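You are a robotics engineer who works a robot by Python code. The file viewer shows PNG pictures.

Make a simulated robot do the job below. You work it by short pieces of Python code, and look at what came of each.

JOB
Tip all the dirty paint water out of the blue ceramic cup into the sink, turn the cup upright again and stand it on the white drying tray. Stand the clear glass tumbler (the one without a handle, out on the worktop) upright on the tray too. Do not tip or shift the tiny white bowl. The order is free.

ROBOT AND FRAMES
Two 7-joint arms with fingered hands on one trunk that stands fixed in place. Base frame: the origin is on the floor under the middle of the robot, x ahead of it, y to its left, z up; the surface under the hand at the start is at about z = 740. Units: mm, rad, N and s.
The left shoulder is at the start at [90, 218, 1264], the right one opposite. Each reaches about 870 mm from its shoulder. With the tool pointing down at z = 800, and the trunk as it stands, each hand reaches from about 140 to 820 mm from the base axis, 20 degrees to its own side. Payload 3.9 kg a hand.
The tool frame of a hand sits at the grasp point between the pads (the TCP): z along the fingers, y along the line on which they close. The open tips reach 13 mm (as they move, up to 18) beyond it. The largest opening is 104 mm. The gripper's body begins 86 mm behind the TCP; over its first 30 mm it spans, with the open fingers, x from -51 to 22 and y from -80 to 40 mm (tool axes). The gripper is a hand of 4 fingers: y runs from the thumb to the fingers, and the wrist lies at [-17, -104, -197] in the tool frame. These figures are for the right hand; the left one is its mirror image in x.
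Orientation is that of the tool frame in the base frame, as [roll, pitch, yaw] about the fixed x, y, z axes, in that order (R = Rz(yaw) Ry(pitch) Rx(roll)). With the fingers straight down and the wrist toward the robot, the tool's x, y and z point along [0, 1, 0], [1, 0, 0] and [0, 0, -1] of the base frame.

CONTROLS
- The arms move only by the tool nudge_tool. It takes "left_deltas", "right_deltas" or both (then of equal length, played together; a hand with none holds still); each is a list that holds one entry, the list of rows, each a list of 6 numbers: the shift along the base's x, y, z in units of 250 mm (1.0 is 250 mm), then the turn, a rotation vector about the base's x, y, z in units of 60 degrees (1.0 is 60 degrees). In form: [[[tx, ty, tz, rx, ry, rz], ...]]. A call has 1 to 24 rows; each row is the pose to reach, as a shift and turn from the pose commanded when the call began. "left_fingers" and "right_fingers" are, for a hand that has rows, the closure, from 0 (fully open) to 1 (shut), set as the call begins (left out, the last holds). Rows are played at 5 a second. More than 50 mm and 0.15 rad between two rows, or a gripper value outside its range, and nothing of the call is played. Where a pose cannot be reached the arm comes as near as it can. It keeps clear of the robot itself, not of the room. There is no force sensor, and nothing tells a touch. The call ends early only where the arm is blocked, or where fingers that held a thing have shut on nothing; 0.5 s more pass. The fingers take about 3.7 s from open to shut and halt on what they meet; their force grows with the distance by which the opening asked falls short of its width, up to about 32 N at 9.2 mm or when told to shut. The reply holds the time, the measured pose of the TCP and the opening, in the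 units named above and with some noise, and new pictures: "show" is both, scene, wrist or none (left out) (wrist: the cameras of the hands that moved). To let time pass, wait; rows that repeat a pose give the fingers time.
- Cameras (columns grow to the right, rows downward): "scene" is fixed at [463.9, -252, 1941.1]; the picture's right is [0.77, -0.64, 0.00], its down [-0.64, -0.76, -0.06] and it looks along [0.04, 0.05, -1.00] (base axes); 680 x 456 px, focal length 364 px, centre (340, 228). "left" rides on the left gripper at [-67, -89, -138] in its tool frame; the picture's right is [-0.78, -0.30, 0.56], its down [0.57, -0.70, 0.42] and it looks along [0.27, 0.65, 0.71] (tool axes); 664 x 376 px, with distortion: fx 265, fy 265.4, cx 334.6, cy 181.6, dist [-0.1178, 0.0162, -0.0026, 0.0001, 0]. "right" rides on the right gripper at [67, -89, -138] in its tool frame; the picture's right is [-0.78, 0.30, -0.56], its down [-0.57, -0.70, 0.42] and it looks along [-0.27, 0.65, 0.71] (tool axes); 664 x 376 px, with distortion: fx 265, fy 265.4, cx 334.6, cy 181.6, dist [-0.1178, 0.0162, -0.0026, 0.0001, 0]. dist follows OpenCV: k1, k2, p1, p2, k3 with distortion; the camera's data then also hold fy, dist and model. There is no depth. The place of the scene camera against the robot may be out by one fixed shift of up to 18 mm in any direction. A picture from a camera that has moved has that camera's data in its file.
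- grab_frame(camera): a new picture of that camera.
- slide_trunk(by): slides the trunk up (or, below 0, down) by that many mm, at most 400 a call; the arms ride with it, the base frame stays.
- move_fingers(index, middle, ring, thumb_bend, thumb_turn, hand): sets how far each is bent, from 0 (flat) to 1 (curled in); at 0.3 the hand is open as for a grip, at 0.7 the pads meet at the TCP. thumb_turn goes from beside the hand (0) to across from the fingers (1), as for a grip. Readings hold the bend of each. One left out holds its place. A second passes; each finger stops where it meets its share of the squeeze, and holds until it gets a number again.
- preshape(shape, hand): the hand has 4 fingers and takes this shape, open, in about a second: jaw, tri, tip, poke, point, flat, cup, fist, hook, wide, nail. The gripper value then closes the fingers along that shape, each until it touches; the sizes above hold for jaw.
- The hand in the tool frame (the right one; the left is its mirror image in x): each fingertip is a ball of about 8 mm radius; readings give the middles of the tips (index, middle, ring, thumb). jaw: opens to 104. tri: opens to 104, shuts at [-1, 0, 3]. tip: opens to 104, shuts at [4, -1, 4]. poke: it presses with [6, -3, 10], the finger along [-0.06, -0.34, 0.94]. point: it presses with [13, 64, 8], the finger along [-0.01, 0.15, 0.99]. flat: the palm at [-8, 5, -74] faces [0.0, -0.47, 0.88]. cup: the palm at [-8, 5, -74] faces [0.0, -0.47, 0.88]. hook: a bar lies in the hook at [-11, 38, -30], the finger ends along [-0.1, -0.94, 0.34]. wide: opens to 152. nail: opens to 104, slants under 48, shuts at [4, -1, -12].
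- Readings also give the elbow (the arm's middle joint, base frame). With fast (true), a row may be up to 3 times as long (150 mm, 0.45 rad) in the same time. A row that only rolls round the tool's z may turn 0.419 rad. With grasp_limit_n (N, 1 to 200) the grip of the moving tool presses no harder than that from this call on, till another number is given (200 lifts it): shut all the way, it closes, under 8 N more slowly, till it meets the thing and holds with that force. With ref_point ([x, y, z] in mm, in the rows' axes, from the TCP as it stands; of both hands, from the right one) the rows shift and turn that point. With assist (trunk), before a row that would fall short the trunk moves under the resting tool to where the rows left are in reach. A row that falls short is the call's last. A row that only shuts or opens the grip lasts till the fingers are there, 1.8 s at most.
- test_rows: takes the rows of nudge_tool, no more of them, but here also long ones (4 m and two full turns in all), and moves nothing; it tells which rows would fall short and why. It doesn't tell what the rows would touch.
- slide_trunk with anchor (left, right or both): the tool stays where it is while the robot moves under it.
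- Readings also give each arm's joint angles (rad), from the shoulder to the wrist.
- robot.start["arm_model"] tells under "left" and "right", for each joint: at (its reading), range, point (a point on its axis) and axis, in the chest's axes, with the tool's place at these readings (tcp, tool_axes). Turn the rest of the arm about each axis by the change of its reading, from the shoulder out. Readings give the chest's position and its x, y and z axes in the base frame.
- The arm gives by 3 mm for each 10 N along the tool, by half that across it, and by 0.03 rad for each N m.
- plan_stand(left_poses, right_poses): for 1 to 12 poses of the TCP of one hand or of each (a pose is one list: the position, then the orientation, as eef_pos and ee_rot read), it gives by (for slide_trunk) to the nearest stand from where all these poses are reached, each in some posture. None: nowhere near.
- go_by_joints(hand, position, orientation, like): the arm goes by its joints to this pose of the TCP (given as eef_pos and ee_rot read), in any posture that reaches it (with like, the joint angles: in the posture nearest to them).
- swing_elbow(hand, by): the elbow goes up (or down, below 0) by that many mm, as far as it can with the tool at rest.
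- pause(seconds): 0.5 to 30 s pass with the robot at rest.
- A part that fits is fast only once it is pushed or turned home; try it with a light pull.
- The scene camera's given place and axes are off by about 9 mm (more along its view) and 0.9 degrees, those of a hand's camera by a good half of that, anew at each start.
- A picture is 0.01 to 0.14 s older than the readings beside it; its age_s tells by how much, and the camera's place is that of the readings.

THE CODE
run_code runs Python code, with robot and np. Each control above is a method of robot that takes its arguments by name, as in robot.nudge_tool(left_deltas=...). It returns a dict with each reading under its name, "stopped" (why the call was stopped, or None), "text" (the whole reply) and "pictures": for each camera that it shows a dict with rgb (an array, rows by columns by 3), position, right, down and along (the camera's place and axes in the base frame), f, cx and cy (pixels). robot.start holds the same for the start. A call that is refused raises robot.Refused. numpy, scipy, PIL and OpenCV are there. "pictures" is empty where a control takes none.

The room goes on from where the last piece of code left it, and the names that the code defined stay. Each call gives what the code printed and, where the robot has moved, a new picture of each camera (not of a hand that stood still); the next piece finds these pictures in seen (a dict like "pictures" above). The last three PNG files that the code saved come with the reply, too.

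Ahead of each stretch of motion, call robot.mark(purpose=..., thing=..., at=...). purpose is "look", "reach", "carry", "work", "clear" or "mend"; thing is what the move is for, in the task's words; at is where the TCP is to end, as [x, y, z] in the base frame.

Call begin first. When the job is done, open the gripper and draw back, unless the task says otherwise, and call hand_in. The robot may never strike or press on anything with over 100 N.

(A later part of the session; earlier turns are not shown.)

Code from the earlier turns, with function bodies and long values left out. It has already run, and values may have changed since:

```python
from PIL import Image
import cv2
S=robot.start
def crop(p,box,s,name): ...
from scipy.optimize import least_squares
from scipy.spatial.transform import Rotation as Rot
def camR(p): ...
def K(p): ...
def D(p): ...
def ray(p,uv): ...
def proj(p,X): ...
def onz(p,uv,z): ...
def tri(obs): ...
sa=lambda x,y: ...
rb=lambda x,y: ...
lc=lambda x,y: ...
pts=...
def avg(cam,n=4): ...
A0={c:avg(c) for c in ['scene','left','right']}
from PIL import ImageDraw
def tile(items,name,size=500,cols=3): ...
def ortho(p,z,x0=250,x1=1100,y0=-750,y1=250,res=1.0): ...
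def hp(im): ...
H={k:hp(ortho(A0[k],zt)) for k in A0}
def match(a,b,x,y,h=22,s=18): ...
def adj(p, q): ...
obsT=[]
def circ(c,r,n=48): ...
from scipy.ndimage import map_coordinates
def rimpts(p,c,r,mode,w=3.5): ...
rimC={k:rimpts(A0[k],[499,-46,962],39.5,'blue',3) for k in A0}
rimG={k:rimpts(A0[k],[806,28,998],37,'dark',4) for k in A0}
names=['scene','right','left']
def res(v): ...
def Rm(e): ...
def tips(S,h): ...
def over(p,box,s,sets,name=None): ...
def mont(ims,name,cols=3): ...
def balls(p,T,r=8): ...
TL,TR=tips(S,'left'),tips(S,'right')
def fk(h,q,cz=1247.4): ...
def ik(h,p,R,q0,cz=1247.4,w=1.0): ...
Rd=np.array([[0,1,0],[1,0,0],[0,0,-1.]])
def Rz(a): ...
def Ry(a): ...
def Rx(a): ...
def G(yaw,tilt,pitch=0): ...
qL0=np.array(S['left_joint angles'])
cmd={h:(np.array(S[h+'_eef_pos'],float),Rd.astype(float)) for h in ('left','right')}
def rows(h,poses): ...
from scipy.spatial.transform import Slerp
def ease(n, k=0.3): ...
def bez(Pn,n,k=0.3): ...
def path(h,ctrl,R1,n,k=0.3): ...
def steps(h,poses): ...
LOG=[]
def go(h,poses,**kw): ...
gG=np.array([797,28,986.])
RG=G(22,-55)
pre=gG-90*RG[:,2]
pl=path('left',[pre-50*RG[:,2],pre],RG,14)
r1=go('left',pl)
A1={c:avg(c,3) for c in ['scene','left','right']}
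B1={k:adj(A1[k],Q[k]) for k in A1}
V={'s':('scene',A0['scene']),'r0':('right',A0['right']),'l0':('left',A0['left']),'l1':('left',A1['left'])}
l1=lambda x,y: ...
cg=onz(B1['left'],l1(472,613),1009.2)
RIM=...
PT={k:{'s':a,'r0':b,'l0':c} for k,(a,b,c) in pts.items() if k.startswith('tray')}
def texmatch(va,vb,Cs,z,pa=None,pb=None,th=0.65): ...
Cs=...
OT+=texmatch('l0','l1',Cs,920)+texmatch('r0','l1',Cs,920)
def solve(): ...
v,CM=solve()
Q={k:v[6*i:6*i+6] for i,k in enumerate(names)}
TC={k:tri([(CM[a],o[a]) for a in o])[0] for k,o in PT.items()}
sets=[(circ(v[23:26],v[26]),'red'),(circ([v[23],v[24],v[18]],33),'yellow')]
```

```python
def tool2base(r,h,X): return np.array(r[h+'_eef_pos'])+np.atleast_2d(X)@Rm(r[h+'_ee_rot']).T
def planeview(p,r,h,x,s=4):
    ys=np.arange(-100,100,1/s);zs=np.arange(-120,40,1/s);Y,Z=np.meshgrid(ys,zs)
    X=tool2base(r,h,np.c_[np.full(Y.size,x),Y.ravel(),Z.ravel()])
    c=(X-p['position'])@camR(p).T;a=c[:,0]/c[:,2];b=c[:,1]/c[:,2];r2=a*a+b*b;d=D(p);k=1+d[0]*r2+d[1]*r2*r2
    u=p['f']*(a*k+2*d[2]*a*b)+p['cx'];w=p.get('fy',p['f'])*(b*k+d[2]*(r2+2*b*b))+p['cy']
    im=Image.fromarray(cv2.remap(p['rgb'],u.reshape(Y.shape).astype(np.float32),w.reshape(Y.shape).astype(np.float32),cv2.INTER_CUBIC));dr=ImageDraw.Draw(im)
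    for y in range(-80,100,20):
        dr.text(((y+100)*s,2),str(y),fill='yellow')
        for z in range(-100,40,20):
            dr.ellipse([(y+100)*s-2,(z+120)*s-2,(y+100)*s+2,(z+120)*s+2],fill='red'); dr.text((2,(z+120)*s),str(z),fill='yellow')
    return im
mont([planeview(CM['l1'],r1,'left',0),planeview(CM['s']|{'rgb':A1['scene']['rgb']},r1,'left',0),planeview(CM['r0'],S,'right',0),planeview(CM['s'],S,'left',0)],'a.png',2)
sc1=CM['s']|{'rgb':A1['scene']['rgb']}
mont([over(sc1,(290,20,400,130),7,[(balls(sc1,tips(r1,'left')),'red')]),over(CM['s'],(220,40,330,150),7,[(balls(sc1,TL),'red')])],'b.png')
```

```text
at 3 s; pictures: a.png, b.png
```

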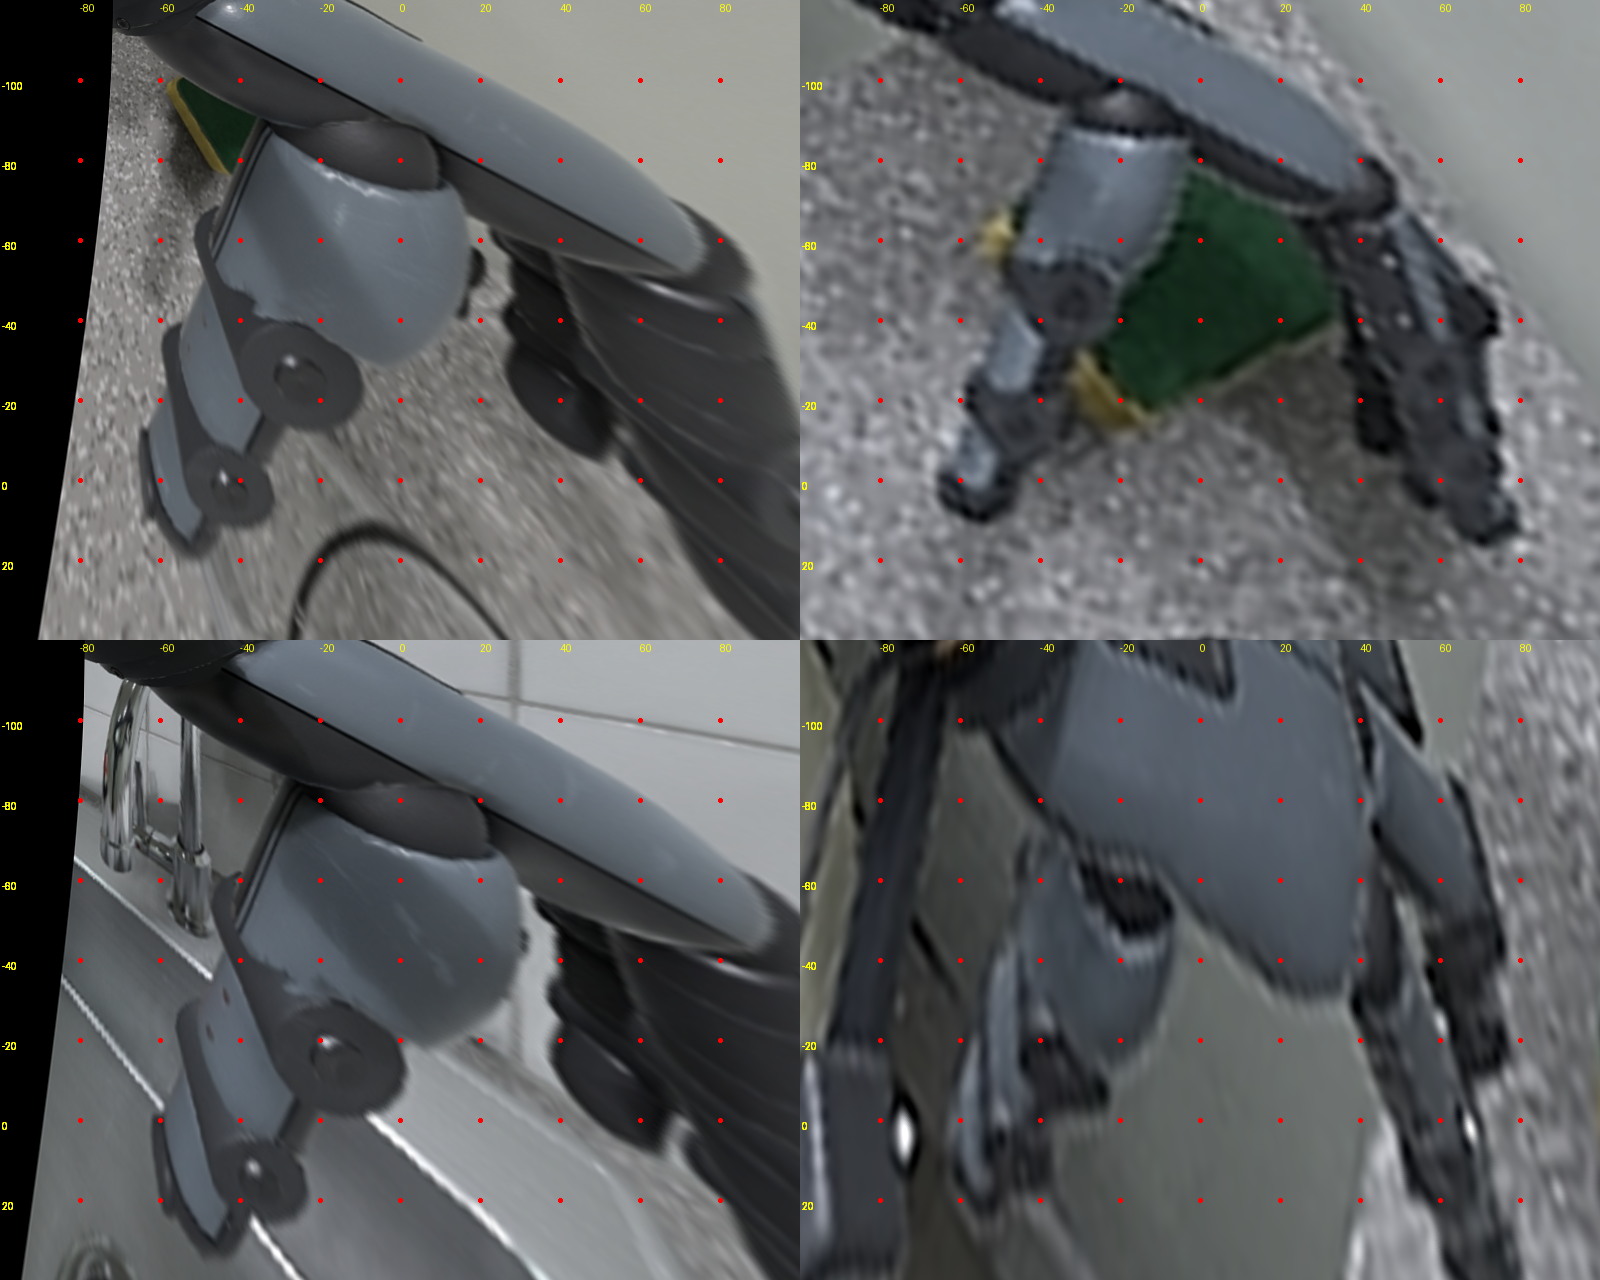

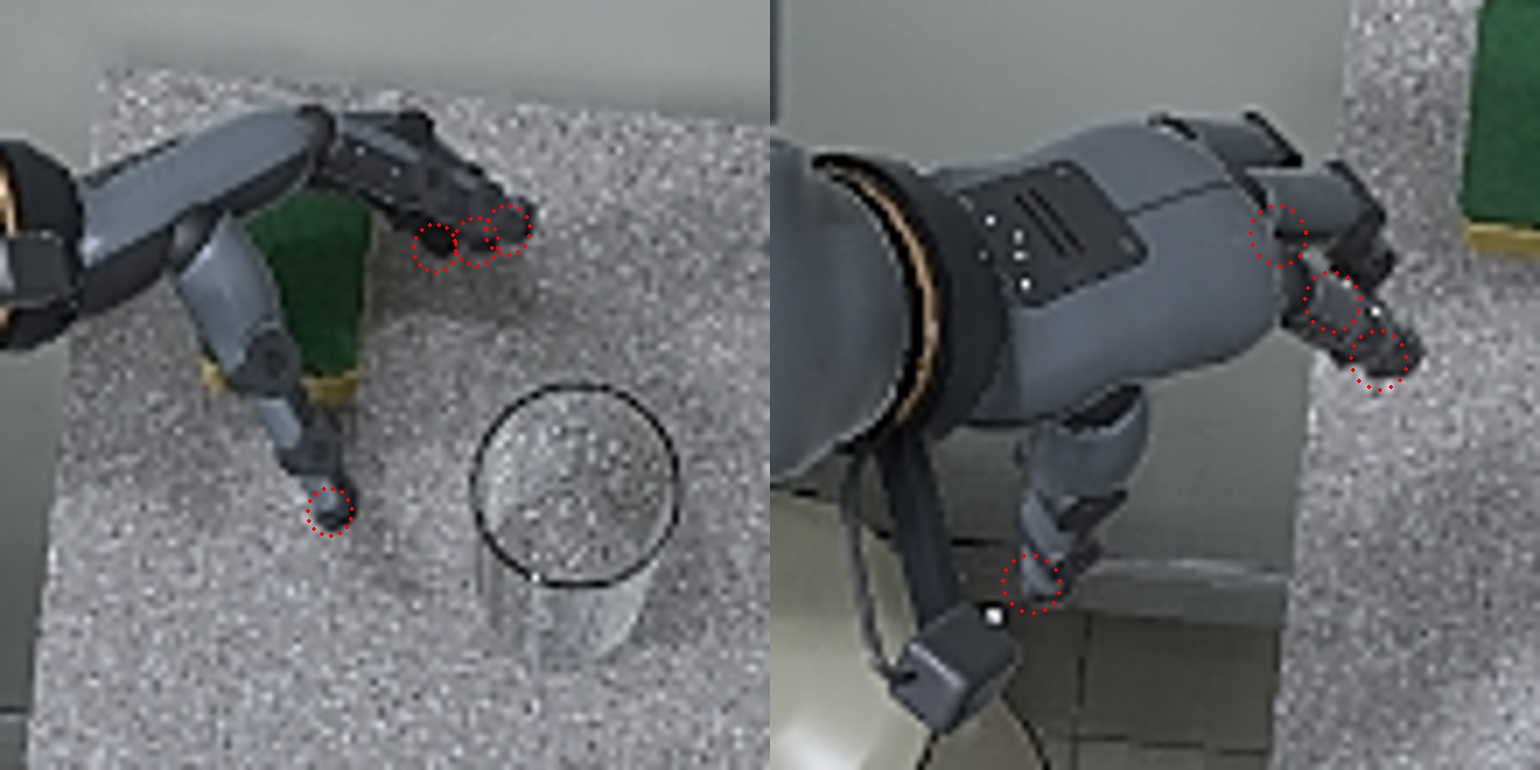

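```python
def handpts(h):
    m=1 if h=='right' else -1
    ch={'thumb':[(2,-20,-92,16),(1,-28,-68,16),(1,-36,-48,13),(0,-49,-18,10.5),(0,-60,1,8.5)],
        'index':[(13,35,-72,10),(13,48,-36,9.5),(12,55,-14,9),(12,59,3,8)],
        'middle':[(-11,37,-72,10),(-11,62,-42,9.5),(-11,65,-16,9),(-11,60,4,8)],
        'ring':[(-35,36,-72,10),(-35,62,-44,9.5),(-35,64,-19,9),(-35,60,0,8)]}
    out={}
    for k,c in ch.items():
        c=np.array(c,float);c[:,0]*=m;out[k]=np.vstack([np.linspace(a,b,8) for a,b in zip(c,c[1:])])
    return out
def clear(h,p,R,cxy,prof):
    prof=np.array(prof,float);pr=np.vstack([np.linspace(a,b,30) for a,b in zip(prof,prof[1:])]);o={}
    for k,c in handpts(h).items():
        X=p+c[:,:3]@R.T;rr=np.linalg.norm(X[:,:2]-cxy,axis=1)
        o[k]=round(float((np.hypot(rr[:,None]-pr[:,0],X[:,2:3]-pr[:,1]).min(1)-c[:,3]).min()),1)
    return o
ZT=v[18];cG=v[23:25].copy();profG=[(33,ZT),(40,v[25]+1)]
RG=Rz(22)@Ry(-10)@Rd@Ry(-55)
ey=Rz(22)@[1,0,0];eh=Rz(22)@[0,-1,0]
gG=np.r_[cG,v[25]-27]-4*ey-1*eh;print(gG)
pl=path('left',[gG-45*RG[:,2],gG],RG,8,0.4)
for p,R in pl: print(p,clear('left',p,R,cG,profG))
tc=np.mean(list(TC.values()),0);tu=(TC['trayB']+TC['trayC']-TC['trayA']-TC['trayD'])/2;tw=(TC['trayA']+TC['trayB']-TC['trayC']-TC['trayD'])/2
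print(tc,np.linalg.norm(tu),np.linalg.norm(tw));tu[2]=0;tw[2]=0;tu/=np.linalg.norm(tu);tw/=np.linalg.norm(tw)
bowl=np.array([705.3,-144.8,942]);print('bowl uw',(bowl-tc)@tu,(bowl-tc)@tw)
dG=tc-10*tu+42*tw;print(dG)
pG=np.r_[dG[:2]+gG[:2]-cG,gG[2]+3]
print(robot.test_rows(left_deltas=rows('left',[(gG,RG),(gG+[0,0,55],RG),(pG+[0,0,50],RG),(pG,RG)]))['text'])
q=np.array(r1['left_joint angles'])
for p in (gG,gG+[0,0,55],pG+[0,0,50],pG):
    q,e=ik('left',p,RG,q);P=fk('left',q)[2];print(p,q,round(e,1),P[3].round(),P[5].round())
```

```text
[799.104  34.034 972.245]
[ 769.734   95.468 1036.436] {'thumb': 58.1, 'index': 50.7, 'middle': 46.8, 'ring': 55.5}
[ 771.887   90.145 1029.495] {'thumb': 50.7, 'index': 43.3, 'middle': 40.2, 'ring': 50.4}
[ 776.398   79.571 1016.534] {'thumb': 38.1, 'index': 29.7, 'middle': 28.8, 'ring': 42.0}
[ 782.204   66.889 1002.378] {'thumb': 27.1, 'index': 15.8, 'middle': 19.5, 'ring': 33.3}
[788.722  53.612 989.106] {'thumb': 17.7, 'index': 5.7, 'middle': 13.6, 'ring': 25.7}
[795.006  41.564 978.36 ] {'thumb': 10.5, 'index': 0.5, 'middle': 11.2, 'ring': 20.8}
[798.499  35.132 973.109] {'thumb': 6.6, 'index': -2.4, 'middle': 11.2, 'ring': 19.3}
[799.104  34.034 972.245] {'thumb': 5.9, 'index': -2.9, 'middle': 11.4, 'ring': 19.1}
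[ 745.84  -219.708  929.612] 265.1247290907882 196.2127870415584
bowl uw -85.16348585432742 -1.1001788356146607
[ 778.416 -191.326  929.612]
every row is in reach
left fingertips at the last pose, as now bent (base frame): [[830.0, -180.0, 994.0], [830.0, -167.0, 975.0], [826.0, -150.0, 958.0], [720.0, -216.0, 964.0]]
[799.104  34.034 972.245] [ 0.898  0.496 -0.751  0.866 -2.117  0.218 -2.184] 0.0 [ 324.  304. 1111.] [ 624.  147. 1052.]
[ 799.104   34.034 1027.245] [ 0.915  0.549 -0.668  1.008 -2.261  0.37  -2.045] 0.0 [ 326.  318. 1123.] [ 624.  147. 1107.]
[ 774.333 -191.897 1025.245] [ 1.333  0.127 -1.089  0.686 -2.812  0.461 -1.12 ] 0.0 [ 365.  162. 1190.] [ 599.  -79. 1105.]
[ 774.333 -191.897  975.245] [ 1.4    0.013 -1.381  0.473 -2.812  0.335 -0.829] 0.0 [ 356.  125. 1193.] [ 599.  -79. 1055.]
at 3 s; pictures: scene
```

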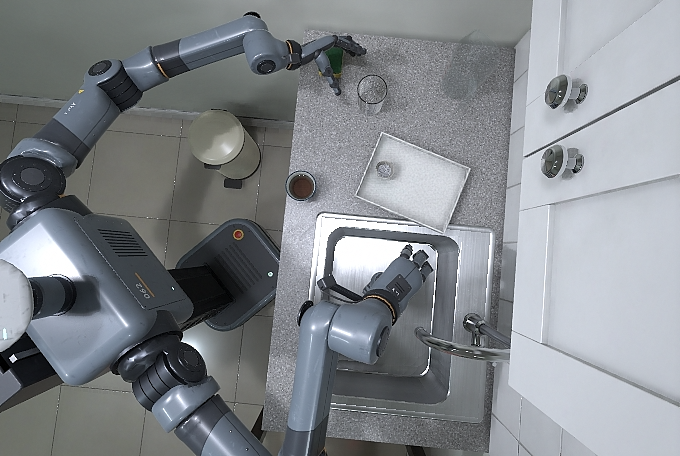

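```python
from scipy.optimize import linprog
def contacts(h,p,R,cxy,prof):
    prof=np.array(prof,float);pr=np.vstack([np.linspace(a,b,60) for a,b in zip(prof,prof[1:])]);o={}
    for k,c in handpts(h).items():
        for a in np.arange(-15,35,0.25):
            cc=c[:,:3].copy();sg=-1 if k=='thumb' else 1
            for j,fr in ((8 if k!='thumb' else 16,0.5),(0,0.7)):
                cc[j:]=(cc[j:]-cc[j])@Rx(sg*a*fr).T+cc[j]
            X=p+cc@R.T;rr=np.linalg.norm(X[:,:2]-cxy,axis=1)
            dd=np.hypot(rr[:,None]-pr[:,0],X[:,2:3]-pr[:,1])-c[:,3:4]
            if dd.min()<=0:
                i,j=np.unravel_index(dd.argmin(),dd.shape);e=(X[i,:2]-cxy)/rr[i];P=np.r_[cxy+e*pr[j,0],pr[j,1]];n=P-X[i];n/=np.linalg.norm(n)
                o[k]=(P,n,a,cc[-1]);break
    return o
def mumin(ct,com,g,F=15,W=2.5):
    ks=list(ct)
    for mu in np.arange(0.05,1.5,0.05):
        cols=[];own=[]
        for k in ks:
            P,n=ct[k][:2];a=np.cross(n,[0,0,1.]);a/=np.linalg.norm(a);b=np.cross(n,a)
            for t in np.linspace(0,2*np.pi,12,endpoint=False):
                f=n+mu*(a*np.cos(t)+b*np.sin(t));cols.append(np.r_[f,np.cross(P-com,f)]);own.append(k)
        own=np.array(own);A=np.vstack([np.array(cols).T,own=='thumb']);b=np.r_[-W*np.array(g),0,0,0,F]
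        Au=np.array([-(own==k).astype(float) for k in ks if k!='thumb']);bu=np.full(len(Au),-0.7*F/len(Au))
        if linprog(np.zeros(len(own)),A_ub=Au,b_ub=bu,A_eq=A,b_eq=b).success: return round(mu,2)
for tilt,pit,dep,dy,dh in [(-55,10,27,0,1),(-55,10,23,0,4),(-55,6,20,1,4),(-55,6,20,1,1),(-55,6,22,1,7),(-55,3,17,2,2),(-55,0,16,3,2),(-62,6,22,1,4),(-62,4,19,1,3)]:
    R=Rz(22)@Ry(-pit)@Rd@Ry(tilt);p=np.r_[cG,v[25]-dep]-dy*ey-dh*eh
    ct=contacts('left',p,R,cG,profG)
    print(tilt,pit,dep,dy,dh,clear('left',p,R,cG,profG),mumin(ct,np.r_[cG,ZT+38],[0,0,-1]),[round(c[0][2]-v[25]) for c in ct.values()])
```

```text
-55 10 27 0 1 {'thumb': 2.5, 'index': 0.7, 'middle': 15.3, 'ring': 22.8} 0.45 [-19, 1, -30, -49]
-55 10 23 0 4 {'thumb': 3.7, 'index': 2.9, 'middle': 15.3, 'ring': 23.5} 0.5 [-18, 1, -27, -46]
-55 6 20 1 4 {'thumb': 3.4, 'index': 3.5, 'middle': 14.2, 'ring': 21.4} 0.5 [-8, 1, -27, -44]
-55 6 20 1 1 {'thumb': 1.8, 'index': 3.0, 'middle': 13.9, 'ring': 20.4} 0.6 [-5, 1, -27, -44]
-55 6 22 1 7 {'thumb': 5.3, 'index': 3.7, 'middle': 14.8, 'ring': 22.7} 0.45 [-16, 1, -29, -46]
-55 3 17 2 2 {'thumb': 2.1, 'index': 3.5, 'middle': 12.7, 'ring': 18.6} 0.6 [-1, 1, -26, -44]
-55 0 16 3 2 {'thumb': 2.2, 'index': 3.1, 'middle': 11.4, 'ring': 16.5} 0.6 [1, 1, -27, -44]
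-62 6 22 1 4 {'thumb': 4.6, 'index': 3.3, 'middle': 14.2, 'ring': 20.7} 0.45 [-16, 1, -29, -49]
-62 4 19 1 3 {'thumb': 3.4, 'index': 4.2, 'middle': 13.9, 'ring': 19.5} 0.45 [-12, 1, -27, -48]
at 3 s; pictures: none, as the robot has not moved
```

```python
RG=Rz(21)@Ry(-5)@Rd@Ry(-62);ey=Rz(21)@[1,0,0];eh=Rz(21)@[0,-1,0]
gG=np.r_[cG,v[25]-21]-0.5*ey-5*eh;print(gG)
pl=path('left',[gG-45*RG[:,2],gG],RG,8,0.4)
for p,R in pl[3:]: print(p,clear('left',p,R,cG,profG))
robot.mark(purpose='reach',thing='clear glass tumbler',at=[float(a) for a in gG])
r2=go('left',pl)
def look(n=2):
    A={c:avg(c,n) for c in ['scene','left','right']}; return A,{k:adj(A[k],Q[k]) for k in A}
A2,B2=look()
sets=[(circ(v[23:26],v[26]),'red'),(circ([v[23],v[24],v[18]],33),'yellow')]
mont([over(B2['left'],(200,110,460,370),2.7,sets),over(B2['scene'],(310,30,410,130),7,sets),over(B2['right'],(90,0,230,140),5,sets)],'a.png')
```

```text
[800.929  39.094 978.245]
[ 784.943   71.845 1003.839] {'thumb': 26.4, 'index': 20.2, 'middle': 24.2, 'ring': 36.7}
[791.61   59.104 992.061] {'thumb': 16.3, 'index': 11.8, 'middle': 18.6, 'ring': 29.1}
[797.421  46.925 983.087] {'thumb': 8.8, 'index': 7.6, 'middle': 15.5, 'ring': 23.6}
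[800.424  40.245 978.916] {'thumb': 5.1, 'index': 5.0, 'middle': 14.8, 'ring': 21.4}
[800.929  39.094 978.245] {'thumb': 4.4, 'index': 4.5, 'middle': 14.8, 'ring': 21.1}
t 5.2 stopped None pos [801.0, 39.0, 978.7] err [ 0.071 -0.094  0.455] rot err [-0.002  0.002 -0.001]
  w 103.6 q [0.808, 0.382, -0.564, 0.775, -1.532, 0.241, -2.866] elbow [312.1, 283.5, 1080.7] chest [0.5, 0.2, 1246.2]
at 5 s; pictures: scene, left
```

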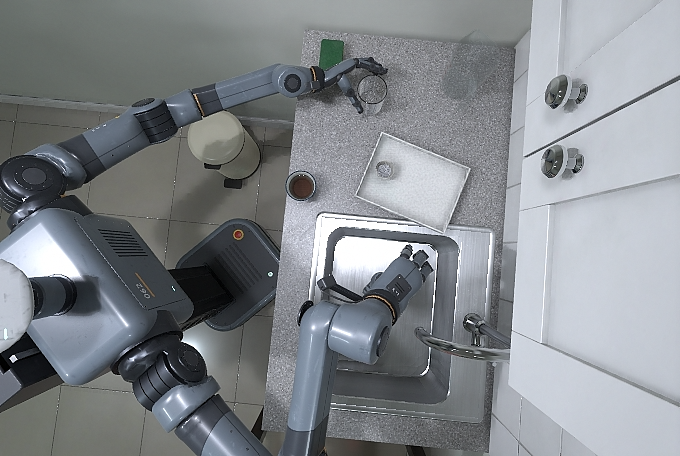

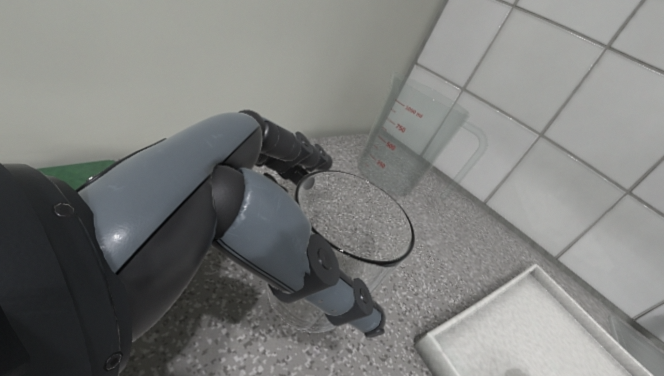

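View /workdir/runs/start0/a.png

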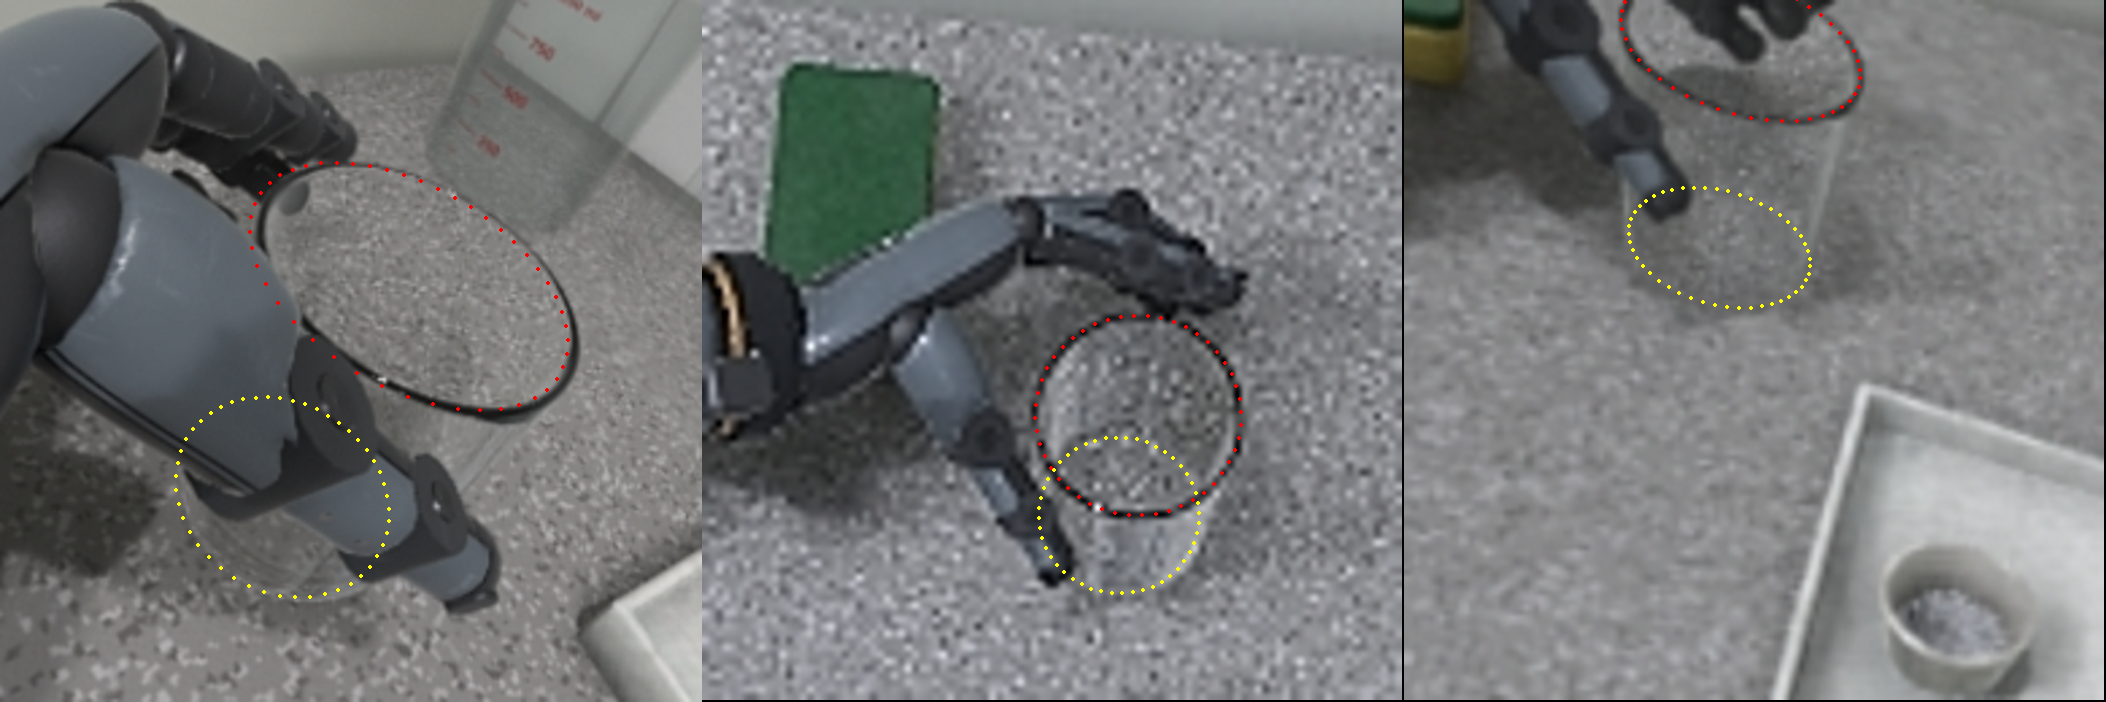

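```python
V['l2']=('left',A2['left']);RIM['G']['l2']=rimpts(B2['left'],v[23:26]+[-0.5,-2,0],38.7,'dark',5)
pG=np.r_[dG[:2]+gG[:2]-cG,gG[2]+3]
t=robot.test_rows(left_deltas=rows('left',[(gG+[0,0,55],RG),(pG+[0,0,50],RG),(pG,RG)]))['text'];print(t)
if t.startswith('every'):
    r3=go('left',[(gG,RG)],left_fingers=1.0,grasp_limit_n=15);print(r3['text'])
    A3,B3=look()
    mont([over(B3['left'],(200,110,460,370),2.7,sets),over(B3['scene'],(310,30,410,130),7,sets),over(B3['right'],(90,0,230,140),5,sets)],'g3.png')
```

```text
every row is in reach
left fingertips at the last pose, as now bent (base frame): [[833.0, -175.0, 996.0], [832.0, -165.0, 975.0], [828.0, -150.0, 956.0], [721.0, -210.0, 976.0]]
t 7.5 stopped None pos [800.2, 38.7, 977.8] err [-0.729 -0.394 -0.445] rot err [-0.004  0.002 -0.003]
  w 75.7 q [0.808, 0.384, -0.567, 0.775, -1.536, 0.241, -2.857] elbow [311.0, 280.3, 1080.6] chest [0.3, 0.1, 1246.2]
clock: 7.5
left_eef_pos: [800.2, 38.7, 977.8]
left_ee_rot: [2.964, 1.078, 1.778]
left_gripper_width: 75.7
left_shape: jaw
left_bend: [0.45, 0.47, 0.5, 0.36, 0.99]
left_fingertips: [[-10.0, 39.8, 4.1], [11.7, 37.9, 3.5], [32.1, 34.6, -0.1], [-0.2, -49.1, 3.7]]
left_joint angles: [0.808, 0.384, -0.567, 0.775, -1.536, 0.241, -2.857]
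left_elbow: [311.0, 280.3, 1080.6]
right_eef_pos: [512.1, -339.5, 1200.3]
right_ee_rot: [3.141, -0.001, 1.574]
right_gripper_width: 103.6
right_shape: jaw
right_bend: [0.3, 0.3, 0.3, 0.3, 0.98]
right_fingertips: [[12.7, 59.0, 3.2], [-10.5, 60.1, 3.7], [-35.3, 59.1, -0.2], [0.3, -60.4, 0.6]]
right_joint angles: [0.14, 1.672, 0.23, 2.217, 1.452, -1.306, 0.735]
right_elbow: [110.5, -509.8, 1288.1]
left joints allow a turn about the tool's z of: [0.0, 0.0]
trunk travel left (down, up): [-700.0, 240.0]
chest position: [0.3, 0.1, 1246.2]
chest axes: [[1.0, -0.0001, 0.0], [0.0001, 1.0, 0.0001], [0.0, -0.0001, 1.0]]
at 8 s; pictures: scene, left
```

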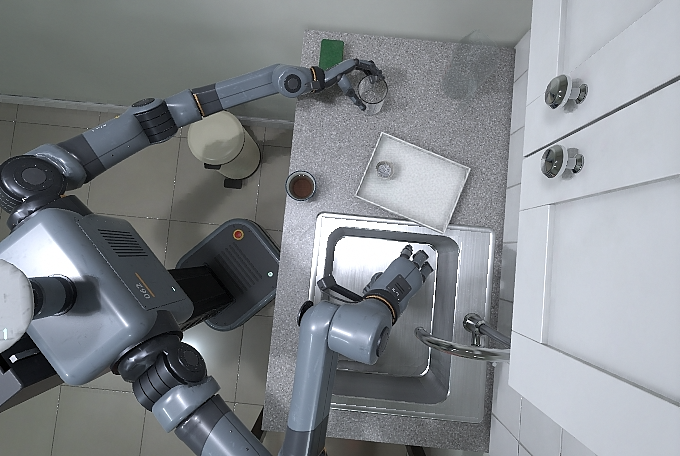

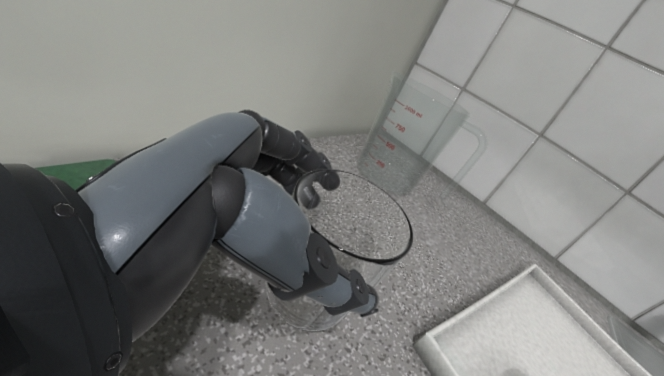

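View /workdir/runs/start0/g3.png

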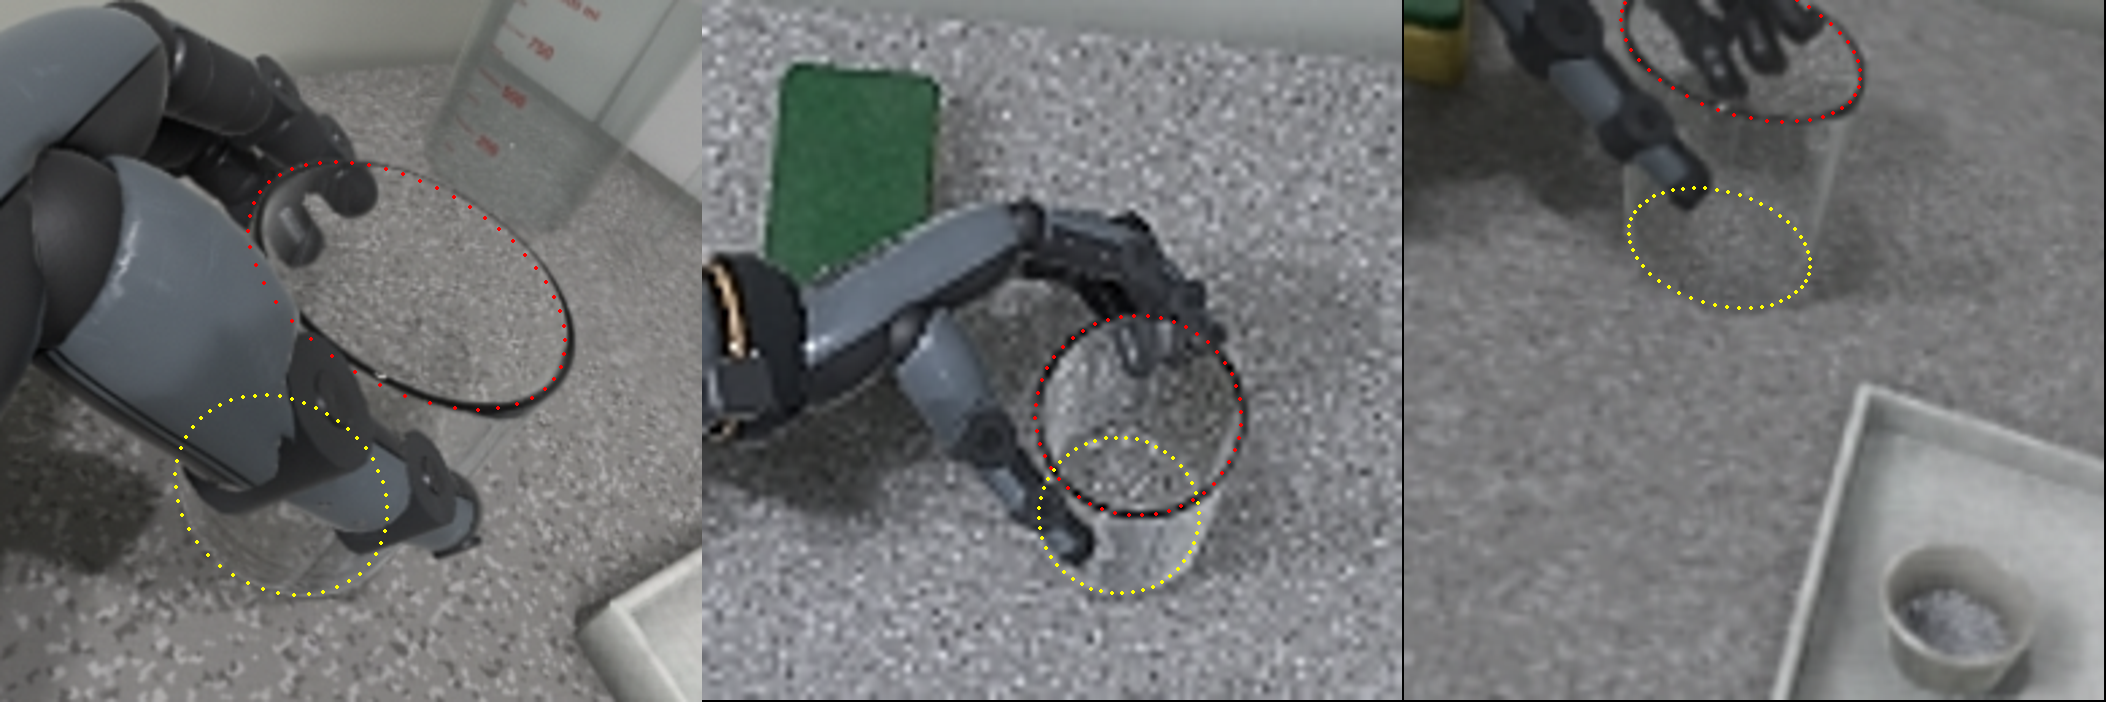

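```python
OT+=texmatch('l1','l2',Cs,ZT)
v,CM=solve();Q={k:v[6*i:6*i+6] for i,k in enumerate(names)}
TC={k:tri([(CM[a],o[a]) for a in o])[0] for k,o in PT.items()};print(TC)
T3=tips(r3,'left');print(T3,np.linalg.norm(T3[:,:2]-v[23:25],axis=1))
def circ3(c,n,r,N=60):
    n=np.array(n,float);n/=np.linalg.norm(n);a=np.cross(n,[1,0,0.1]);a/=np.linalg.norm(a);b=np.cross(n,a);t=np.linspace(0,2*np.pi,N,endpoint=False)[:,None]
    return np.array(c)+r*(a*np.cos(t)+b*np.sin(t))
def rim3(p,c,n,r,mode,w=4):
    uv=proj(p,circ3(c,n,r)); out=[];im=p['rgb'].astype(float)
    g=(im[...,0]-im[...,2]) if mode=='blue' else im.mean(2)
    for i in range(len(uv)):
        t=uv[(i+1)%len(uv)]-uv[i-1]; nn=np.array([t[1],-t[0]]); nn/=np.linalg.norm(nn)
        s=np.linspace(-w,w,57); q=uv[i]+s[:,None]*nn
        if q.min()<1 or q[:,0].max()>im.shape[1]-2 or q[:,1].max()>im.shape[0]-2: continue
        vv=map_coordinates(g,[q[:,1],q[:,0]],order=1); k=vv.argmin()
        if 2<k<54 and min(vv[:k].max(),vv[k:].max())-vv[k]>(12 if mode=='blue' else 30): out.append(q[k])
    return np.array(out)
def fitrim(views,c,r,mode,n=(0,0,1),w=5):
    x=np.r_[c,n[0]/n[2],n[1]/n[2]]
    for it in range(3):
        U=[rim3(p,x[:3],np.r_[x[3:],1],r,mode,w) for p in views]
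        def f(x):
            n=np.r_[x[3:],1];o=[]
            for p,u in zip(views,U):
                wt=300/np.linalg.norm(p['position']-x[:3])
                for uv in u:
                    a,d=ray(p,uv);X=a+d*((x[:3]-a)@n)/(d@n);o.append((np.linalg.norm(X-x[:3])-r)*wt)
            return o
        s=least_squares(f,x,loss='soft_l1',x_scale=[1,1,1,.02,.02]);x=s.x
    print('rim',x[:3],'lean deg',np.degrees(x[3:]),'n',[len(u) for u in U],'rms',np.std(s.fun).round(2));return x
B3={k:adj(A3[k],Q[k]) for k in A3}
x3=fitrim([B3['left'],B3['right'],B3['scene']],v[23:26],v[26],'dark');print(x3[:3]-r3['left_eef_pos'])
```

```text
(860, -130) [ 0.94  0.   -3.04] (900, -180) [ 0.96 -0.08 -3.42] (950, -140) [ 0.97  0.1  -3.32] (950, -220) [ 0.96  0.26 -3.63] (990, -200) [ 0.94 -0.03 -3.49] (970, -280) [ 0.92  0.23 -4.01] 
[[-3.507 -4.128 12.415 -0.005  0.003  0.011]
 [-2.655  1.165 -7.894  0.002  0.004 -0.   ]
 [-2.059  1.697  3.389  0.003 -0.004 -0.024]] 
 [ 910.241  496.457  -36.256  957.106   40.275  799.68    34.178 1001.316   38.489] 
 [1.884 2.932 1.199 1.964 0.2   3.021 1.255 1.663 0.174] 1.11498685385541 
 [[-0.01  -0.012  0.018 -0.     0.     0.   ]
 [-0.086  0.04  -0.089  0.     0.    -0.   ]
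 [-0.198 -0.135  0.139  0.001 -0.    -0.002]
 [ 0.824  0.228 -0.441 -0.    -0.001 -0.001]
 [-0.623 -0.032  0.334 -0.001  0.001  0.002]]
{'trayA': array([767.919, -56.688, 929.778]), 'trayB': array([ 890.106, -290.778,  932.431]), 'trayC': array([ 716.731, -381.712,  933.97 ]), 'trayD': array([ 595.318, -147.351,  931.88 ])}
[[839.675  44.861 988.027]
 [835.583  54.721 969.03 ]
 [829.26   65.919 952.458]
 [755.797  18.181 972.15 ]] [41.397 41.364 43.387 46.708]
rim [ 800.778   33.291 1000.903] lean deg [-0.279 -0.057] n [33, 20, 37] rms 0.4
[ 0.578 -5.409 23.103]
at 8 s; pictures: none, as the robot has not moved
```

```python
ZT=v[18]
tc=np.mean(list(TC.values()),0);bowl=tri(list(zip([CM['s'],CM['r0'],CM['l0']],pts['bowl'])))[0]
dG=tc-10*tu+42*tw;print(tc,dG,bowl)
pG=np.r_[dG[:2]-[0.6,-5.4],gG[2]]
pl=path('left',[gG+[0,0,55],gG+[0,0,75],pG+[0,0,70],pG+[0,0,50],pG+[0,0,16]],RG,19,0.35)
print(steps('left',pl),np.array([p-gG for p,R in pl]).round().tolist())
robot.mark(purpose='carry',thing='clear glass tumbler',at=[float(a) for a in pG+[0,0,3]])
r4=go('left',pl)
A4,B4=look()
x4=fitrim([B4['left'],B4['right'],B4['scene']],np.array(r4['left_eef_pos'])+[0.6,-5.4,23.1],v[26],'dark');print(x4[:3]-r4['left_eef_pos'],r4['left_fingertips'])
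n4=np.r_[x4[3:],1];sets=[(circ3(x4[:3],n4,v[26]),'red'),(circ3(x4[:3]-91*n4,n4,33),'yellow')]
mont([over(B4['left'],(200,110,460,370),2.7,sets),over(B4['scene'],(350,115,490,255),5,sets),over(B4['right'],(140,30,315,205),4,sets)],'g4.png')
```

```text
[ 742.519 -219.132  932.015] [ 775.095 -190.75   932.015] [ 702.244 -144.499  944.348]
(np.float64(23.04321779188511), 2.772820033985589e-16) [[-0.0, -0.0, 0.0], [-0.0, -0.0, 3.0], [-0.0, -0.0, 10.0], [-0.0, -2.0, 23.0], [-1.0, -9.0, 38.0], [-3.0, -27.0, 50.0], [-6.0, -49.0, 57.0], [-8.0, -71.0, 60.0], [-11.0, -94.0, 62.0], [-14.0, -117.0, 62.0], [-16.0, -140.0, 61.0], [-19.0, -162.0, 59.0], [-22.0, -185.0, 55.0], [-24.0, -205.0, 48.0], [-26.0, -219.0, 38.0], [-26.0, -224.0, 26.0], [-26.0, -224.0, 19.0], [-26.0, -224.0, 16.0], [-26.0, -224.0, 16.0]]
t 11.7 stopped None pos [775.0, -187.9, 993.5] err [ 0.505 -2.55  -0.745] rot err [0.    0.003 0.   ]
  w 73.7 q [1.1, 0.002, -0.567, 0.565, -2.801, 0.253, -1.644] elbow [343.6, 155.2, 1129.2] chest [0.3, 0.3, 1248.1]
rim [ 776.367 -197.311 1011.362] lean deg [-5.01  -0.771] n [37, 25, 46] rms 0.73
[ 1.367 -9.411 17.862] [[-10.0, 39.8, 4.1], [11.0, 35.3, 4.7], [32.1, 34.6, -0.1], [0.3, -48.2, 4.7]]
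at 12 s; pictures: scene, left
```

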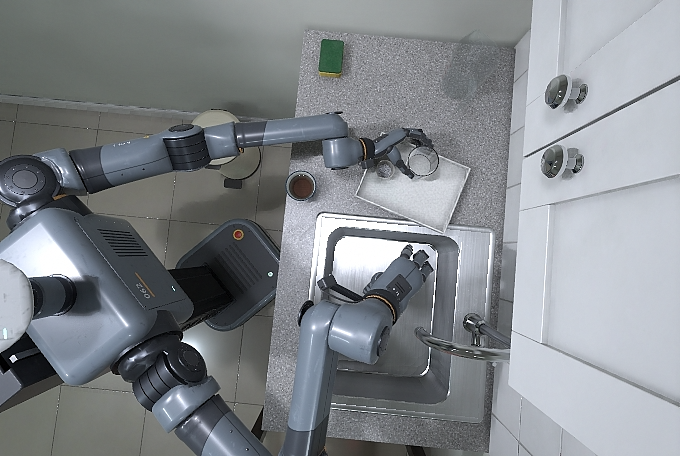

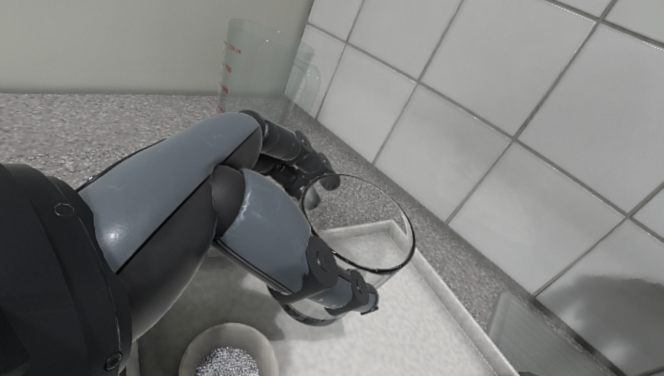

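View /workdir/runs/start0/g4.png

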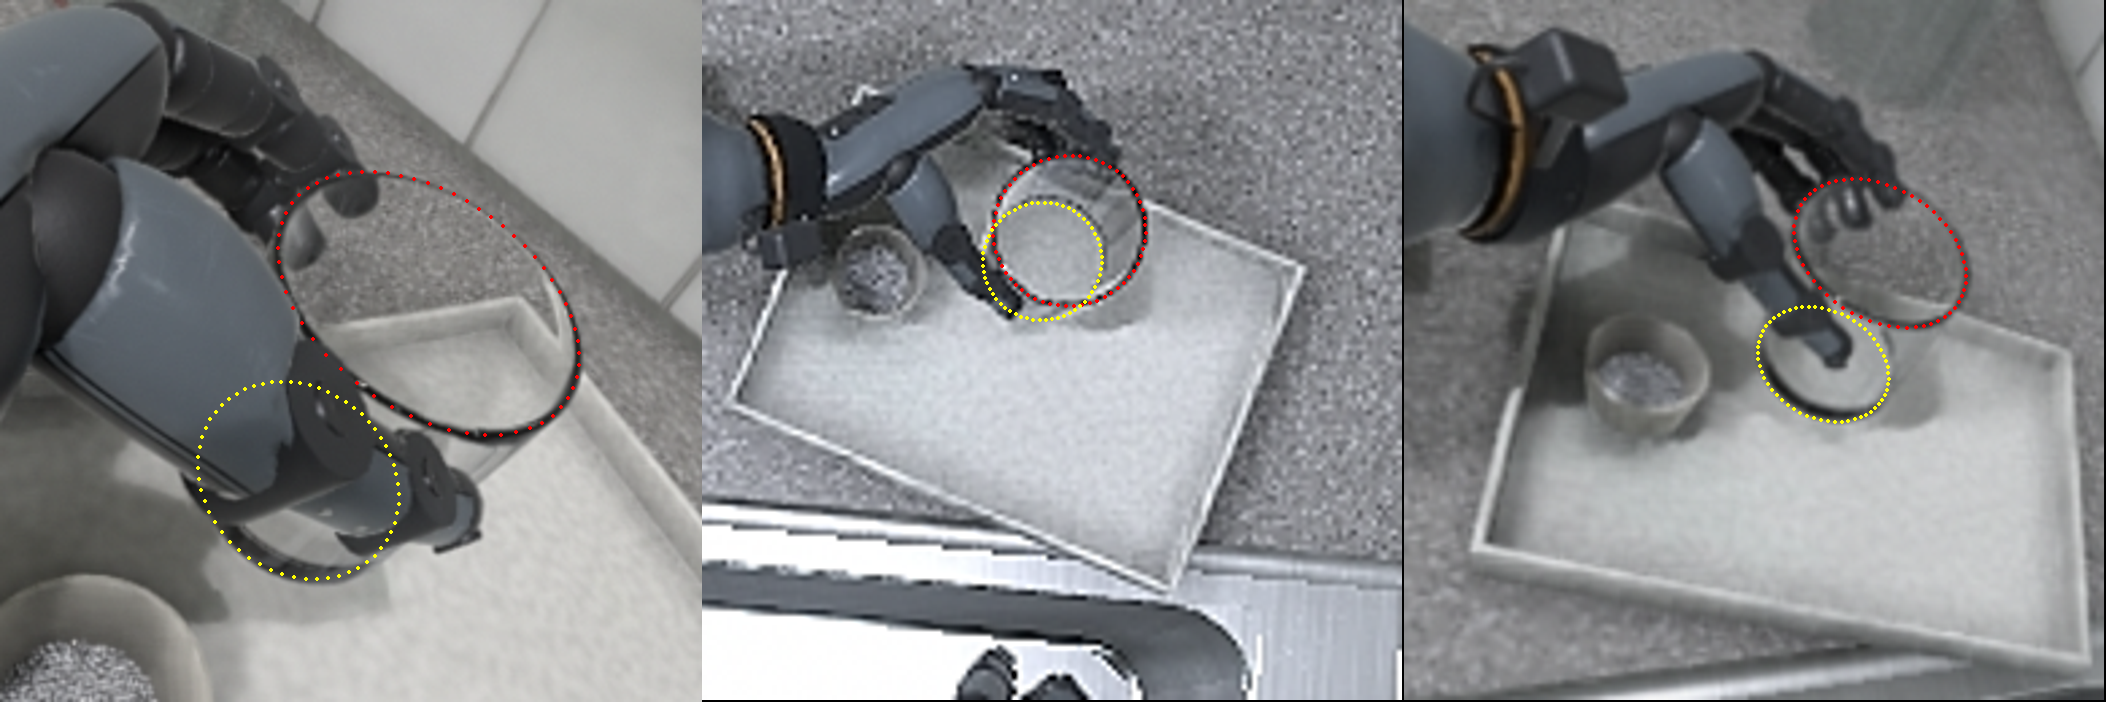

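```python
dR=Ry(5.2)@Rx(-1.2)
p0,R0=cmd['left'];piv=x4[:3]
pt_=piv+dR@(np.array(r4['left_eef_pos'])-piv)+[0,2,-8.0]
pl=path('left',[pt_],dR@R0,5,0.5)
robot.mark(purpose='carry',thing='clear glass tumbler',at=[float(a) for a in pt_])
r5=go('left',pl)
A5,B5=look()
x5=fitrim([B5['left'],B5['right'],B5['scene']],x4[:3]+[0,2,-7],v[26],'dark');print(x5[:3]-r5['left_eef_pos'],r5['left_fingertips'])
for r_,x_ in ((r4,x4),(r5,x5)): print('in tool',Rm(r_['left_ee_rot']).T@(x_[:3]-r_['left_eef_pos']))
n4=np.r_[x5[3:],1];sets=[(circ3(x5[:3],n4,v[26]),'red'),(circ3(x5[:3]-91*n4,n4,33),'yellow')]
mont([over(B5['left'],(200,110,460,370),2.7,sets),over(B5['scene'],(350,115,490,255),5,sets),over(B5['right'],(140,30,315,205),4,sets)],'g5.png')
```

```text
t 12.8 stopped None pos [772.3, -186.8, 988.7] err [-1.069 -0.524  3.195] rot err [ 0.002 -0.004 -0.002]
  w 73.7 q [1.133, 0.007, -0.62, 0.504, -2.587, 0.276, -1.735] elbow [346.1, 149.3, 1141.2] chest [-0.4, -0.8, 1248.3]
rim [ 775.716 -196.447 1006.904] lean deg [-0.096  0.261] n [36, 20, 46] rms 0.71
[ 3.416 -9.647 18.204] [[-10.0, 39.8, 4.1], [10.9, 36.9, 4.5], [32.1, 34.6, -0.1], [0.3, -48.2, 4.7]]
in tool [-20.225  -0.577  -0.277]
in tool [-20.88   -0.264   0.214]
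at 13 s; pictures: scene, left
```

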